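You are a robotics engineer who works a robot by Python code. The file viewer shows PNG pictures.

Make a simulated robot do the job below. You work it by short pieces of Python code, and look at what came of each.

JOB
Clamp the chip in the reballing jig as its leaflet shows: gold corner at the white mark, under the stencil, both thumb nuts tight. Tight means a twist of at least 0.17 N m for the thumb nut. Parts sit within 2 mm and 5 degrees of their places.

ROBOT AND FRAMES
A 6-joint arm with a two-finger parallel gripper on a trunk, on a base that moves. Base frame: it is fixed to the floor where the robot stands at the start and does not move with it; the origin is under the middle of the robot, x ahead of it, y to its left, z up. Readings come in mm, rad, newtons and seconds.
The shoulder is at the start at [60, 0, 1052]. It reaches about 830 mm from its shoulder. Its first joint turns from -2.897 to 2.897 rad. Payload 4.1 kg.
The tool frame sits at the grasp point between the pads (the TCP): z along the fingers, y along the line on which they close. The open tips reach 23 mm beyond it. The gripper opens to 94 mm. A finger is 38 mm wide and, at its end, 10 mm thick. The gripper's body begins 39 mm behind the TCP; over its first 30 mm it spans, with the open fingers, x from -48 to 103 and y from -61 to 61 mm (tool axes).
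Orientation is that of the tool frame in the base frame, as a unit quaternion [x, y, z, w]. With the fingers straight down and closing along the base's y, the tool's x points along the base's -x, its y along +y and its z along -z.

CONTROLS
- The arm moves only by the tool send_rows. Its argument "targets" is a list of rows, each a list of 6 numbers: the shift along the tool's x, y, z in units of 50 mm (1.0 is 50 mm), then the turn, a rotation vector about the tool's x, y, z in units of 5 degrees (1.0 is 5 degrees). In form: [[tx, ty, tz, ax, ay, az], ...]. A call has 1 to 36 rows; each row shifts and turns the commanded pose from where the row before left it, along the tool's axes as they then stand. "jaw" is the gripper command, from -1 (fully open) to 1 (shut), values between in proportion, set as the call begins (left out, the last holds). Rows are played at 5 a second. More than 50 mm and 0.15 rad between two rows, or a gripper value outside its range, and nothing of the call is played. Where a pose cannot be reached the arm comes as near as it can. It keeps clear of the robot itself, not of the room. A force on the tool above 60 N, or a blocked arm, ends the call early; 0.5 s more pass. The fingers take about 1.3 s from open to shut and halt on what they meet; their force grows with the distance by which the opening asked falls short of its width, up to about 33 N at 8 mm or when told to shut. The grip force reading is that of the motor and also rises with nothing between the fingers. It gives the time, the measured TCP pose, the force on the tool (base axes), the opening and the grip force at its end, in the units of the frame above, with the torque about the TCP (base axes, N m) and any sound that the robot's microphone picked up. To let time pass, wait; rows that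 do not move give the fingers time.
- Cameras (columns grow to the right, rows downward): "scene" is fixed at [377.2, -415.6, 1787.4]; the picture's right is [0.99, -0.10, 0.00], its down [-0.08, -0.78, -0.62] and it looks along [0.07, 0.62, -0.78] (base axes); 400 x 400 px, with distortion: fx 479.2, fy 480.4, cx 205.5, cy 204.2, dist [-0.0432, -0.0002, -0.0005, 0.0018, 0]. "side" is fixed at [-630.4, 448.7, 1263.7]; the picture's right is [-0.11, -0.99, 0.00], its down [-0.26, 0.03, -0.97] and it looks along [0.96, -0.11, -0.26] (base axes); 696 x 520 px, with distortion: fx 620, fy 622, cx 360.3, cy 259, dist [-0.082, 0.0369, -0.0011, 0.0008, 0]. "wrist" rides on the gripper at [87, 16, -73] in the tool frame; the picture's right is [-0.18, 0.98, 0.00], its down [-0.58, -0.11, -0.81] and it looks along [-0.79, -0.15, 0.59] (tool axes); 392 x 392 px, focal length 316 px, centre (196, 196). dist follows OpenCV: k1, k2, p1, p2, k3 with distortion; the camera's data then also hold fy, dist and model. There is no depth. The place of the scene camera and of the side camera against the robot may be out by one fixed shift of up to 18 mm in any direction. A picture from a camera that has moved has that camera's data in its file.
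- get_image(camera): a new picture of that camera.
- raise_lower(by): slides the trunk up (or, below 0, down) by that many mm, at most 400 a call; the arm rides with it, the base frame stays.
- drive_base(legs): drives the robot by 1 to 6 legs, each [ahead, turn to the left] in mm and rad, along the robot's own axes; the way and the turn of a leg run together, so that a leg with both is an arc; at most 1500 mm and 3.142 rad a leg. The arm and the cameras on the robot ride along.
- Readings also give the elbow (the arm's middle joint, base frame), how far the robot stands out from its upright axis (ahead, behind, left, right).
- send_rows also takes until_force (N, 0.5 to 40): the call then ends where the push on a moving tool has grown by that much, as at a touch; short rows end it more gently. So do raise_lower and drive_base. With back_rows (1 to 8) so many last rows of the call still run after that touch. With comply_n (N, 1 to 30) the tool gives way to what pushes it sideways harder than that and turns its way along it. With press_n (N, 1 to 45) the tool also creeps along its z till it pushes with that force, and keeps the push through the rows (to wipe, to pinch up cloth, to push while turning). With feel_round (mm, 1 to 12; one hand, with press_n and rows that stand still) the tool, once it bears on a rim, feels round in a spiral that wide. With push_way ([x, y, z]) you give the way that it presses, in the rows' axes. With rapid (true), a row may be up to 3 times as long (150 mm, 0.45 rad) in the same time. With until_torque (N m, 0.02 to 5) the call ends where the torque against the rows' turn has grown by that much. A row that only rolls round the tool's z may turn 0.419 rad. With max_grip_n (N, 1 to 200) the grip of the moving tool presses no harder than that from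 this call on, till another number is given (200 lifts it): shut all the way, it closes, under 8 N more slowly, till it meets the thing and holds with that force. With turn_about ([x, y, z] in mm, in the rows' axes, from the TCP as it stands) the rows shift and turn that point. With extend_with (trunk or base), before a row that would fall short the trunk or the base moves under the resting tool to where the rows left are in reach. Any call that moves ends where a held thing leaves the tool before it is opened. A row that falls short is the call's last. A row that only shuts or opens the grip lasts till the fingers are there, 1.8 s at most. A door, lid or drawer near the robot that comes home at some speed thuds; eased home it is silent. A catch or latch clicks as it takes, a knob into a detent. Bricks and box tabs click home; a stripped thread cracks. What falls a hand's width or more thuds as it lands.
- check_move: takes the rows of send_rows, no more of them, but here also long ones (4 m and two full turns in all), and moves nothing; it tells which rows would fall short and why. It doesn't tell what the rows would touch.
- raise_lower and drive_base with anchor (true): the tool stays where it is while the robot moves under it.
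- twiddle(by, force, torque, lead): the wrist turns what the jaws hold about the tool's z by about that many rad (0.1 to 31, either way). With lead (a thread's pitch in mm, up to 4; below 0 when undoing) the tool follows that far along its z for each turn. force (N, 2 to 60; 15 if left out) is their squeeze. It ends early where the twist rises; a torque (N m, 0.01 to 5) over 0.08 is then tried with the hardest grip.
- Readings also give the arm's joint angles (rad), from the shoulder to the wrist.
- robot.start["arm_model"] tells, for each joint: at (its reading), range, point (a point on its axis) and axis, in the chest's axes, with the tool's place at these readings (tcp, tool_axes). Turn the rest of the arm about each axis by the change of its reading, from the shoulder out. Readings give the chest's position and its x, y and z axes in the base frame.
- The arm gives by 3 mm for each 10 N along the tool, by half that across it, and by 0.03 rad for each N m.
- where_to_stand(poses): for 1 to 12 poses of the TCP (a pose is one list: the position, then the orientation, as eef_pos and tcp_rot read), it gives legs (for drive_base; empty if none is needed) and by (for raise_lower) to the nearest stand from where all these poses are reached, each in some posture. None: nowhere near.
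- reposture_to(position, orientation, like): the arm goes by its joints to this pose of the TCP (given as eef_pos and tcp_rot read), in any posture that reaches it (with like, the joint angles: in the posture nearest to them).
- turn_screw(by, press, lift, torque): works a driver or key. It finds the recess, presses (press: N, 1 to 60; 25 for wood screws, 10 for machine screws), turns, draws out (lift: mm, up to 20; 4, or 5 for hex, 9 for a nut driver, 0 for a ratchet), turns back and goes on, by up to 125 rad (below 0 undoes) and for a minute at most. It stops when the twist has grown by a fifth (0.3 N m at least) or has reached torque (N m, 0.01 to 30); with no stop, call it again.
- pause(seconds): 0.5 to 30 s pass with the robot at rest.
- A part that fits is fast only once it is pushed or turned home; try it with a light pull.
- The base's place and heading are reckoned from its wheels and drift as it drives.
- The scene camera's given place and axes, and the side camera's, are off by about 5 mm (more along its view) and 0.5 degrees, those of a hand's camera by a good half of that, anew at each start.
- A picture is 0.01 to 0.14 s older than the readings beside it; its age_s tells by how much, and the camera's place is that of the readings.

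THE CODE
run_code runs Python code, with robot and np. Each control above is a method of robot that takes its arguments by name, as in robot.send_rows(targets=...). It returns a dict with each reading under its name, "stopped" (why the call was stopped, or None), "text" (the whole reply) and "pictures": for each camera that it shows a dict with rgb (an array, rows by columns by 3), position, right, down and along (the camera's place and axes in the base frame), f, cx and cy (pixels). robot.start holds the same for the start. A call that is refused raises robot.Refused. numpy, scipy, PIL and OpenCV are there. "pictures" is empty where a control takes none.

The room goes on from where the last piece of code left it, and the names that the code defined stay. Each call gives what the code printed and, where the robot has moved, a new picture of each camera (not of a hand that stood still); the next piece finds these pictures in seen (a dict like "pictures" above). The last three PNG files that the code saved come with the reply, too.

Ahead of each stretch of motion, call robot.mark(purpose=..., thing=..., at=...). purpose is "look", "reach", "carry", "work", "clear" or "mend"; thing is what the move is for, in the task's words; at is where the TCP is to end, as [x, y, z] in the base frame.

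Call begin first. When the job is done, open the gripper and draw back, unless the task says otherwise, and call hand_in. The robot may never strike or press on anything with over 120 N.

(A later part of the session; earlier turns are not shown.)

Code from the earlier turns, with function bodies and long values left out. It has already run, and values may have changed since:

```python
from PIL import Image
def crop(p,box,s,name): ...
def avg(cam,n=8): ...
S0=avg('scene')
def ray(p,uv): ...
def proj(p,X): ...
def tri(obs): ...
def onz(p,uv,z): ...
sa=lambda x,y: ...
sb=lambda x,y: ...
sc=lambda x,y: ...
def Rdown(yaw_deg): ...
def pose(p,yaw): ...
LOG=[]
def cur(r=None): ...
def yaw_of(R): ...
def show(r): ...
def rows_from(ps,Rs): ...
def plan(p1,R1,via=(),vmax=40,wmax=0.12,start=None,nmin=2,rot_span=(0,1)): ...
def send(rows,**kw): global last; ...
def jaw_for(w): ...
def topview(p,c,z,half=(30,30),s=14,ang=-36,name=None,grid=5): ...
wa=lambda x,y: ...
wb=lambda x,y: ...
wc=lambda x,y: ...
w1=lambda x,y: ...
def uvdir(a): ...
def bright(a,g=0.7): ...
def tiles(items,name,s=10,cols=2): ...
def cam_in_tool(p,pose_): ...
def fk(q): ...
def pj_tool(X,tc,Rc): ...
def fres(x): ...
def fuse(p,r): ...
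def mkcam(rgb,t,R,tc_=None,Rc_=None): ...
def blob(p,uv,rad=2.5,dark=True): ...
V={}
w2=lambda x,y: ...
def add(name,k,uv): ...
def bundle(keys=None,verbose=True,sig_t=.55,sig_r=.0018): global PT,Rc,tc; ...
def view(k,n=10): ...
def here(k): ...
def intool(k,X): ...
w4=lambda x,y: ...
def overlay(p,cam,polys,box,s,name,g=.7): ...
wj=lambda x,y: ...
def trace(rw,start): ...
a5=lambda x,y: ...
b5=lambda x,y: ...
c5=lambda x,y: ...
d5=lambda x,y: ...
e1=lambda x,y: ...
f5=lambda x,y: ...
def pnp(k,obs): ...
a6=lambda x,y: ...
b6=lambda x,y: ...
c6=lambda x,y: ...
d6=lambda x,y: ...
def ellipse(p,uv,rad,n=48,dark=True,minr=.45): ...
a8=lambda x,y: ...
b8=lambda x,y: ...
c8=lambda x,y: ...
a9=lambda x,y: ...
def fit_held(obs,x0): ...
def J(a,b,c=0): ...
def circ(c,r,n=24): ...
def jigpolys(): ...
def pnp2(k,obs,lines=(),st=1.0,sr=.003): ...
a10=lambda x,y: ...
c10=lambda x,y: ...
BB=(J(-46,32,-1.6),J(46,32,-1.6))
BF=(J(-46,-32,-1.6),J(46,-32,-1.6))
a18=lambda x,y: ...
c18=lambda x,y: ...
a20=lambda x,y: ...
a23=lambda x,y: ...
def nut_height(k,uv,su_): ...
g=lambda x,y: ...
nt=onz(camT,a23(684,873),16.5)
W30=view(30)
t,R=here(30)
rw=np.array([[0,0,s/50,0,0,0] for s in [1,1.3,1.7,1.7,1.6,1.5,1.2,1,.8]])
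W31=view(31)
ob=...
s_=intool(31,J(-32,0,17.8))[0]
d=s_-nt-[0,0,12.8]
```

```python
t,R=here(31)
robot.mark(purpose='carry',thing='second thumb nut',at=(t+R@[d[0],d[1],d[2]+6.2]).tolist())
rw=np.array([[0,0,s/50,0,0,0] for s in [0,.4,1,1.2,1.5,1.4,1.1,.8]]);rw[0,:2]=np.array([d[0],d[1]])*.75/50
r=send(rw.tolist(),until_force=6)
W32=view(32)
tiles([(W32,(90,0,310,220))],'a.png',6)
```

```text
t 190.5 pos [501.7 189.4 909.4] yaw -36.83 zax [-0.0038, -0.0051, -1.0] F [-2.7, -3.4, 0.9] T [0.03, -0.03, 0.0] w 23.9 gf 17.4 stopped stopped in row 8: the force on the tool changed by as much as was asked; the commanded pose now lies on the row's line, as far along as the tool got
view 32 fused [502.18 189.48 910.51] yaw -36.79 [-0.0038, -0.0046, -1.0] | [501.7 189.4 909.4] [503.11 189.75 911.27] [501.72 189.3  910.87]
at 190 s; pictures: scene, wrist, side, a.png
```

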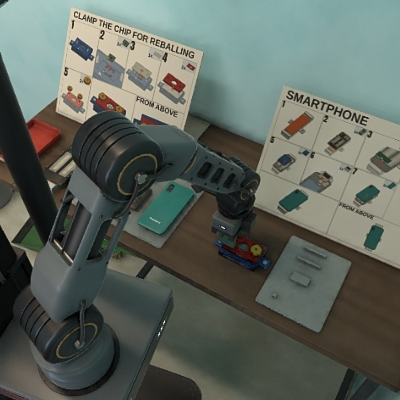

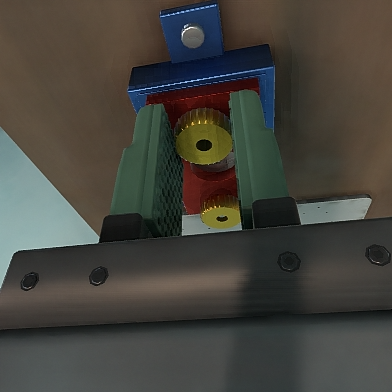

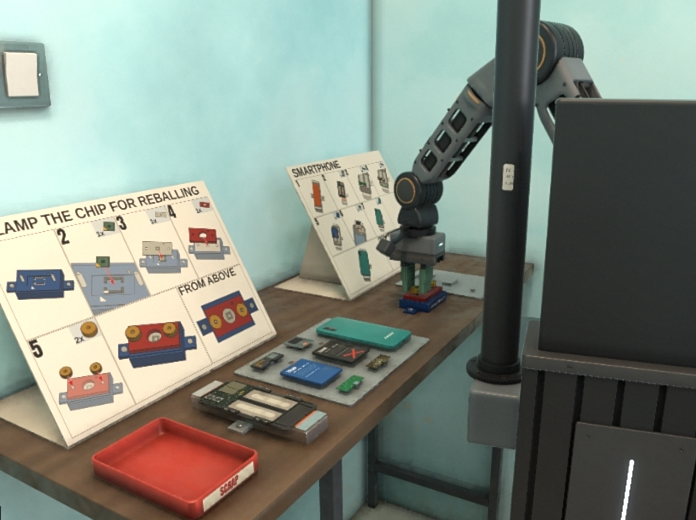

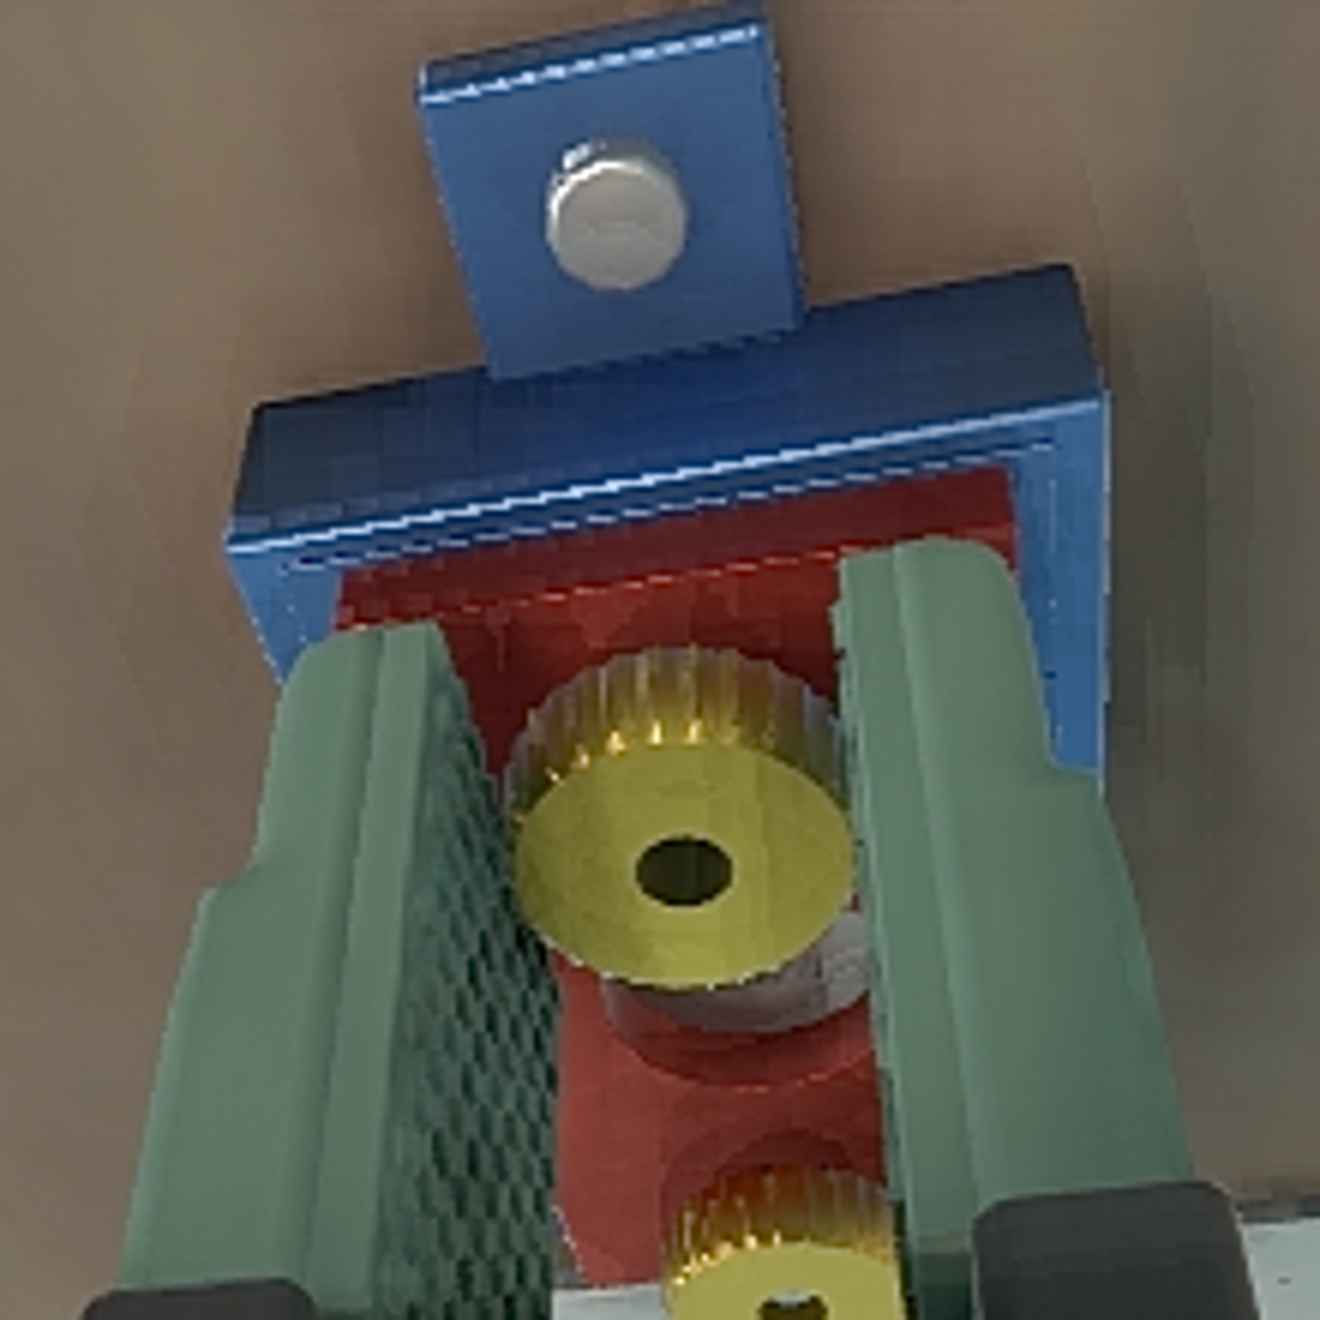

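```python
robot.mark(purpose='work',thing='second thumb nut',at=[502.8,189.8,905.5])
r=send([[0,-.6/50,.6/50,0,0,0],[0]*6,[0]*6])
last=robot.twiddle(by=31,force=15,torque=0.24,lead=1.0);LOG.append(last);print(last['text'])
W33=view(33)
tiles([(W33,(0,0,392,240))],'a.png',3)
```

```text
t 191.2 pos [501.6 189.3 909.4] yaw -36.72 zax [0.0, 0.0, -1.0] F [-1.6, -2.2, 0.6] T [-0.1, 0.15, 0.0] w 23.9 gf 17.4 stopped None
time: 259.7
eef_pos: [501.4, 189.1, 907.7]
tcp_rot: [0.856, 0.518, -0.004, 0.0]
wrist_force: [-0.9, -0.4, -0.5]
mean force: [-0.3, -0.17, 0.29]
ft_torque: [0.03, 0.0, -0.03]
width: 37.6
finger_force: 0.0
joint angles: [-1.072, 0.44, 0.0, 2.002, -0.002, 0.703, 2.683]
elbow: [306.5, 45.5, 1320.0]
trunk travel left (down, up): [-482.0, 108.0]
robot x, y, heading: [118.6, -27.1, -0.443]
stands out: [310.0, 261.0, 475.0, 268.0]
chest position: [116.1, -25.7, 1052.4]
chest axes: [[0.9034, -0.4289, 0.0], [0.4289, 0.9034, -0.0001], [0.0, 0.0001, 1.0]]
fingers rolled: 20.246
strokes: 7
view 33 fused [502.09 189.16 907.63] yaw -117.63 [-0.0039, -0.0047, -1.0] | [501.4 189.1 907.7] [503.   189.09 907.15] [501.88 189.27 908.05]
at 260 s; pictures: scene, wrist, side, a.png
```

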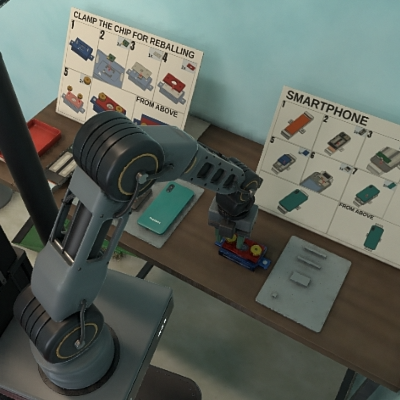

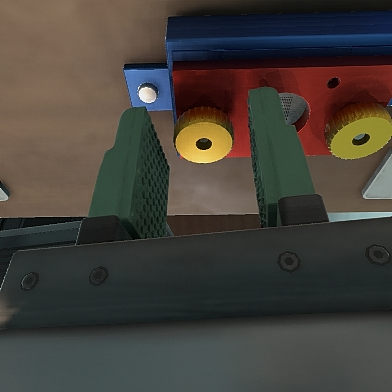

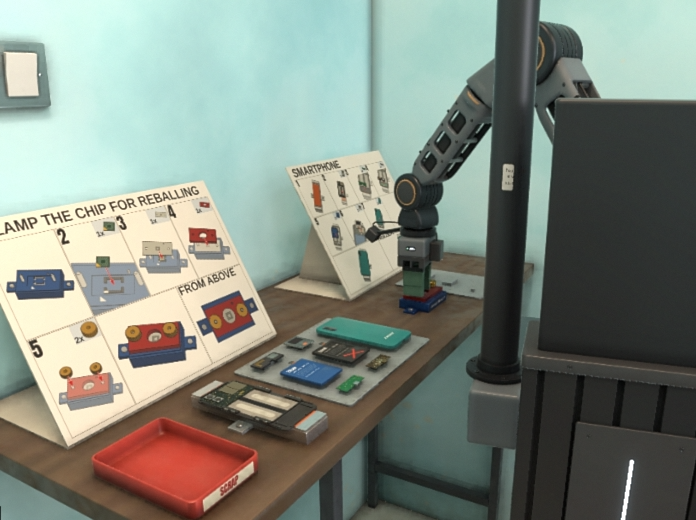

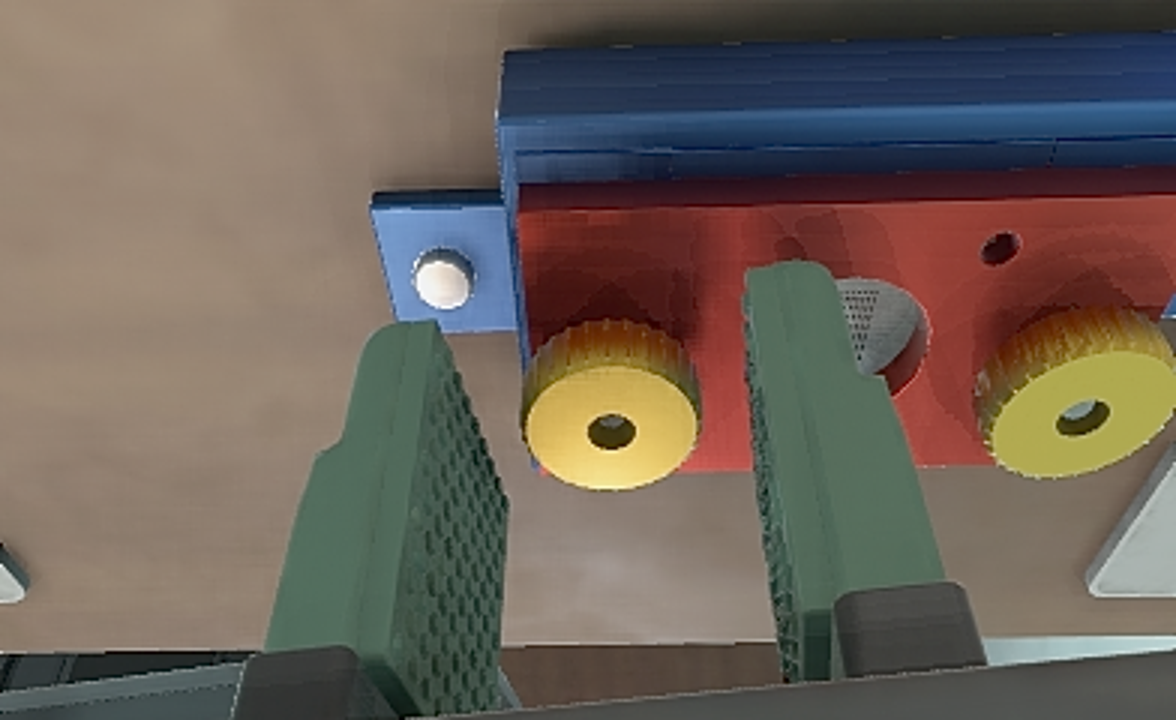

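```python
robot.mark(purpose='work',thing='second thumb nut',at=[502.3,189.5,906])
last=robot.twiddle(by=14,force=15,torque=0.24,lead=1.0);LOG.append(last);print(last['text'])
W34=view(34)
tiles([(W34,(0,0,392,240))],'a.png',3)
```

```text
time: 296.5
eef_pos: [501.8, 189.5, 905.1]
tcp_rot: [0.706, 0.708, -0.007, 0.001]
wrist_force: [-0.1, 0.3, 0.6]
mean force: [-0.3, -0.04, 0.1]
ft_torque: [0.0, 0.01, 0.01]
width: 37.2
finger_force: 0.1
joint angles: [-1.073, 0.449, 0.0, 1.997, -0.007, 0.709, 2.201]
elbow: [309.2, 47.7, 1315.6]
trunk travel left (down, up): [-482.0, 108.0]
robot x, y, heading: [118.6, -27.1, -0.443]
stands out: [311.0, 261.0, 475.0, 268.0]
chest position: [116.1, -25.7, 1052.4]
chest axes: [[0.9034, -0.4288, 0.0], [0.4288, 0.9034, -0.0001], [0.0, 0.0001, 1.0]]
fingers rolled: 5.585
strokes: 4
stopped: the twist at the wrist rose to the torque asked for
view 34 fused [502.41 190.03 905.84] yaw -89.76 [-0.0075, -0.0115, -0.9999] | [501.8 189.5 905.1] [503.73 191.6  906.83] [501.69 188.98 905.59]
at 297 s; pictures: scene, wrist, side, a.png
```

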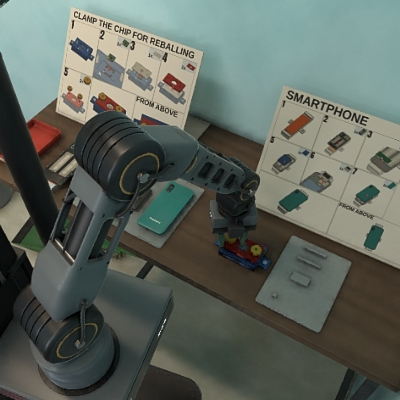

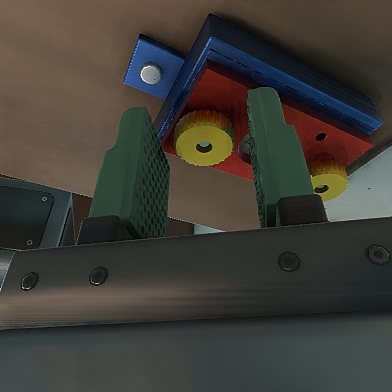

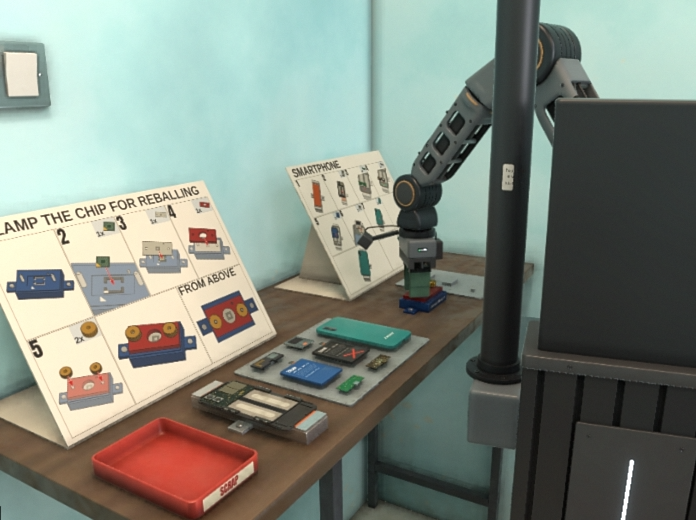

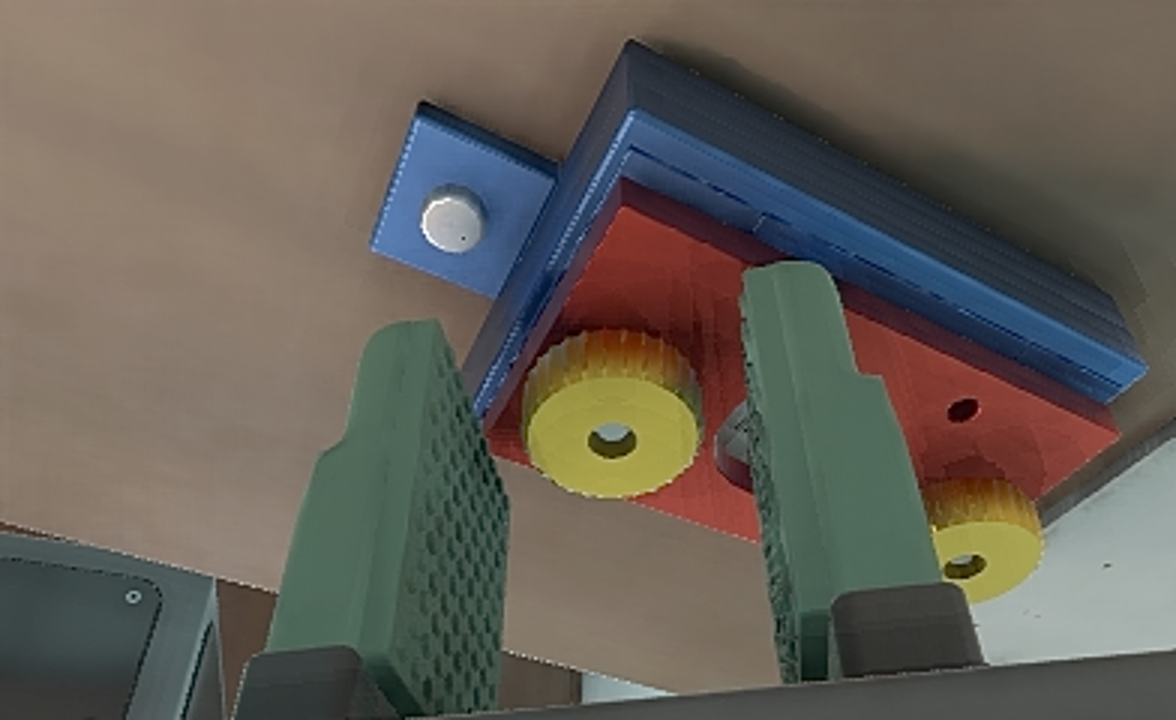

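```python
pnp2(34,[(J(-44,28),g(630,149)),(J(-24,28),g(766,216)),(PT['screwL'],g(452,224)),(J(44,28),g(1118,395))],[])
nut_height(34,g(612,441),-32);nut_height(34,g(962,566),32)
t,R=here(34);tgt=np.array([480,205,1030.])
robot.mark(purpose='clear',thing='second thumb nut',at=tgt.tolist())
rw=plan(tgt,Rdown(-89.8),via=[t+[0,0,80]],start=(t,R),vmax=28);print(len(rw),robot.check_move(targets=rw)['text'])
r=send(rw,jaw=-1)
W35=view(35);S3=avg('scene');D3=avg('side')
tiles([(W35,(170,0,392,200))],'a.png',5)
tiles([(S3,(205,220,285,280)),(D3,(385,265,465,325))],'b.png',9)
Image.fromarray(np.hstack([S0['rgb'],S3['rgb']])).resize((1600,800),Image.BICUBIC).save('c.png')
```

```text
pnp 34 [503.69 191.23 905.94] sd [0.13 0.21 0.3 ] yaw -89.29 [-0.0067, -0.009, -0.9999] res px [ 0.23  0.33 -0.7   0.18 -0.03 -0.36  0.43 -0.3 ]
nut top [503.23 189.9  889.3 ] off axis 0.12199362298861419 over land 19.999360054948284 in tool [[-1.18 -0.36 16.66]]
nut top [554.77 151.62 888.79] off axis 0.4953023944571442 over land 19.49269713878425 in tool [[-40.09  50.69  17.16]]
6 every row is in reach
t 298.2 pos [ 480.9  202.7 1030.2] yaw -90.00 zax [-0.0028, 0.0, -1.0] F [-1.2, -0.1, 0.5] T [0.05, 0.0, 0.02] w 93.7 gf 0.0 stopped None
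view 35 fused [ 480.38  202.72 1030.8 ] yaw -90.01 [-0.0019, -0.0001, -1.0] | [ 480.9  202.7 1030.2] [ 480.84  202.7  1031.24] [ 479.39  202.76 1030.97]
at 298 s; pictures: scene, wrist, side, a.png, b.png, c.png
```

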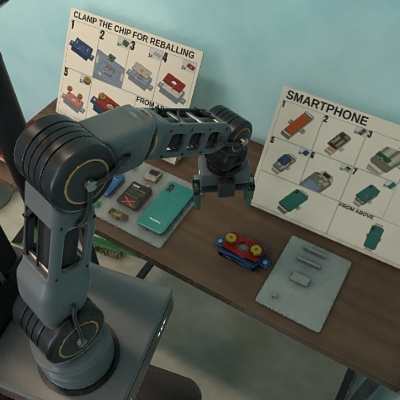

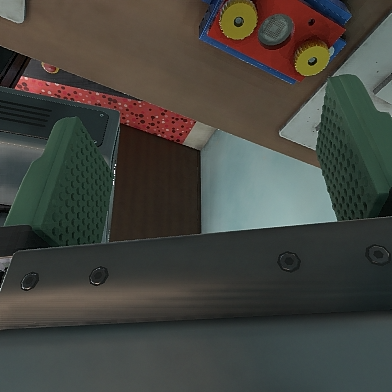

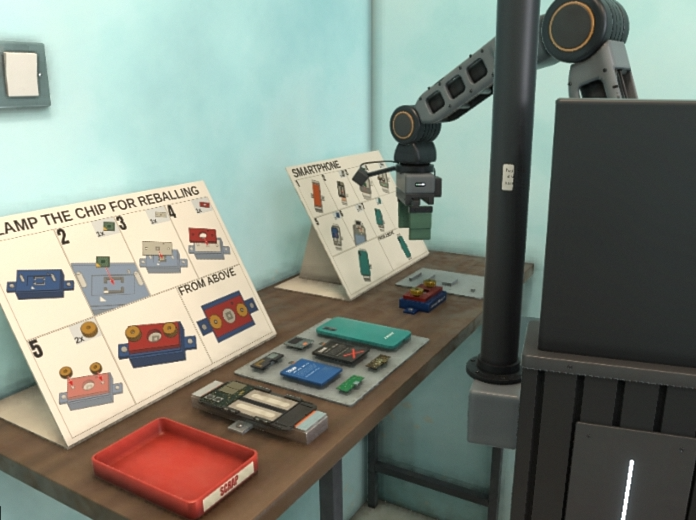

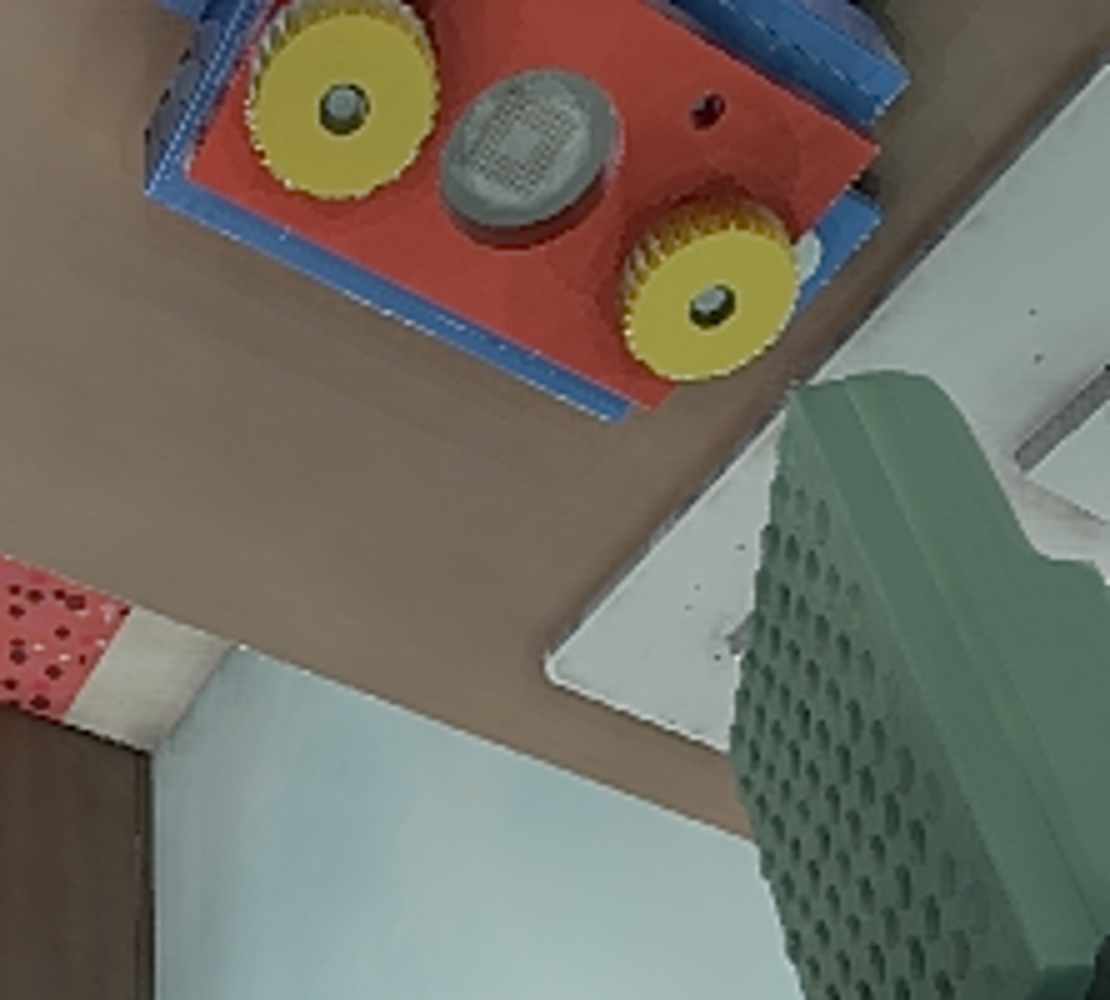

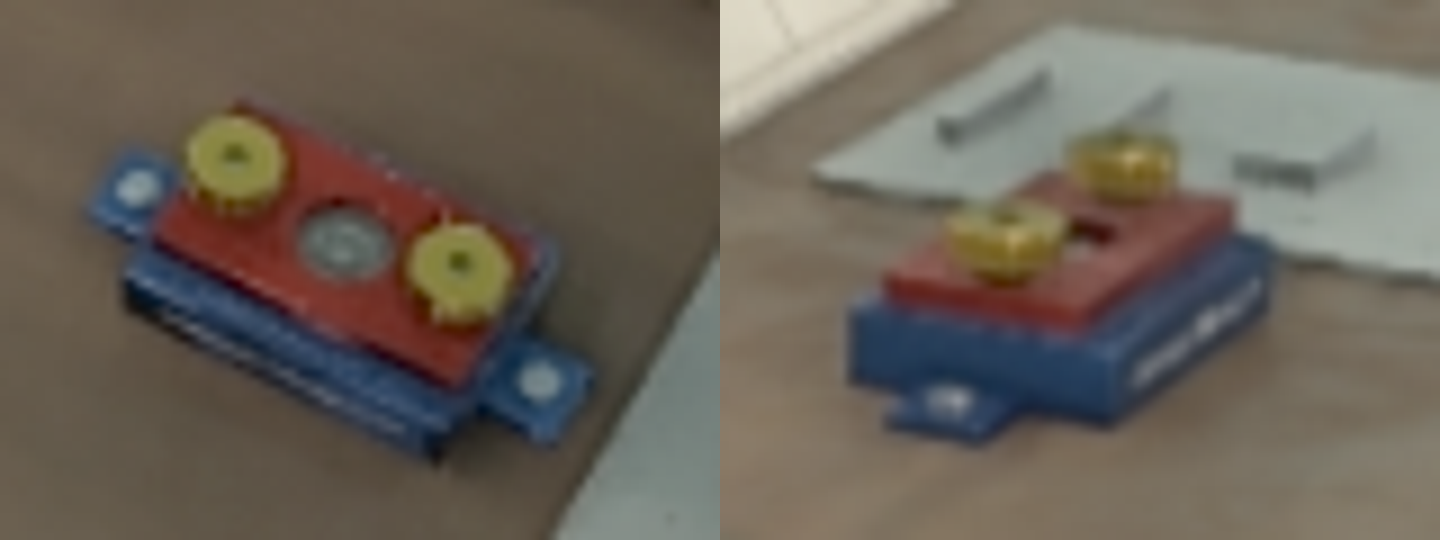

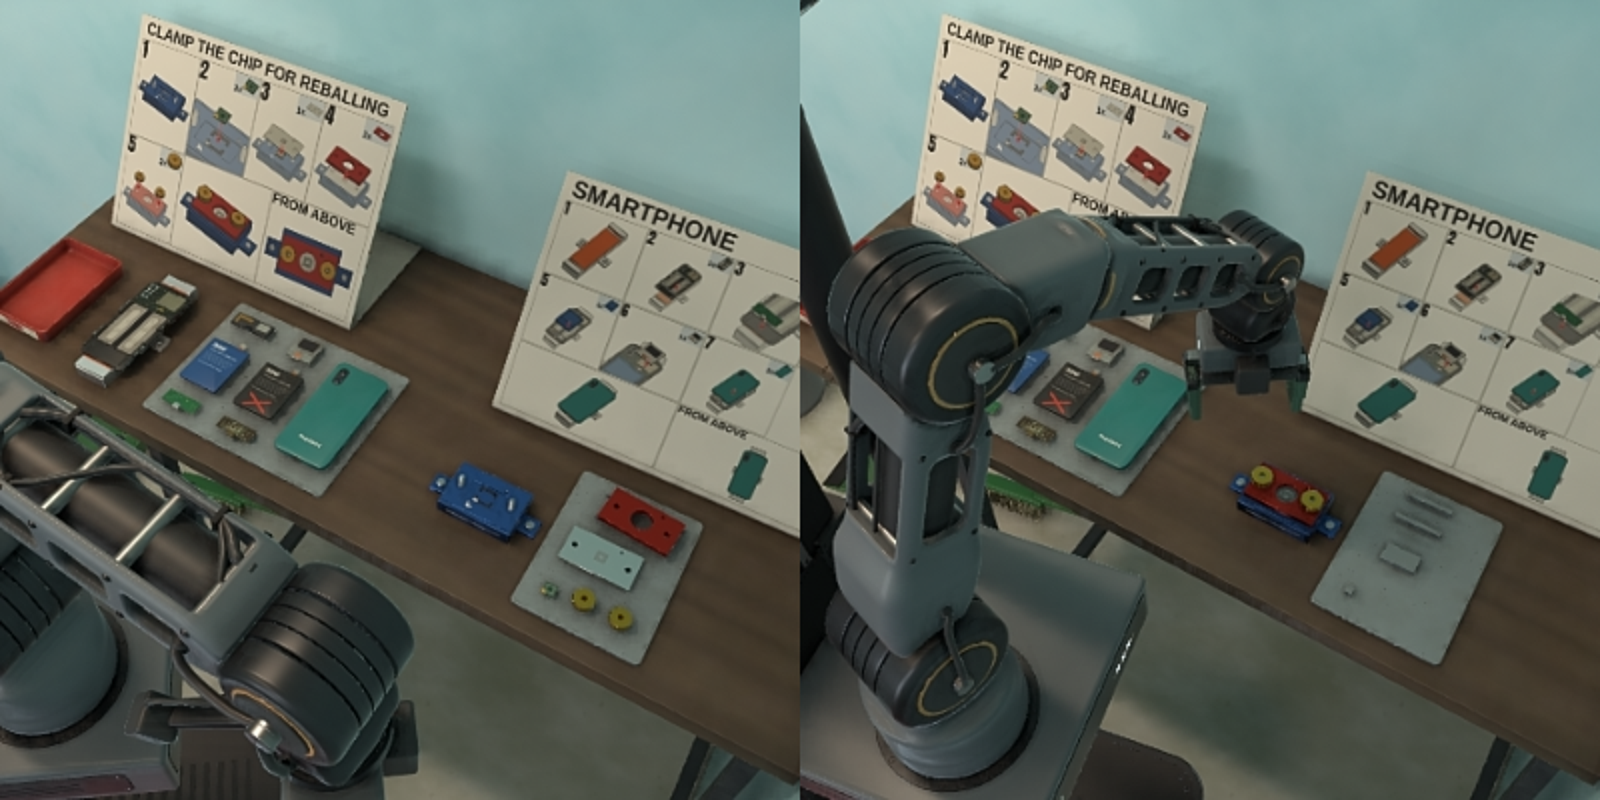

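Request:
hand_in()

```text
Handed in.
```

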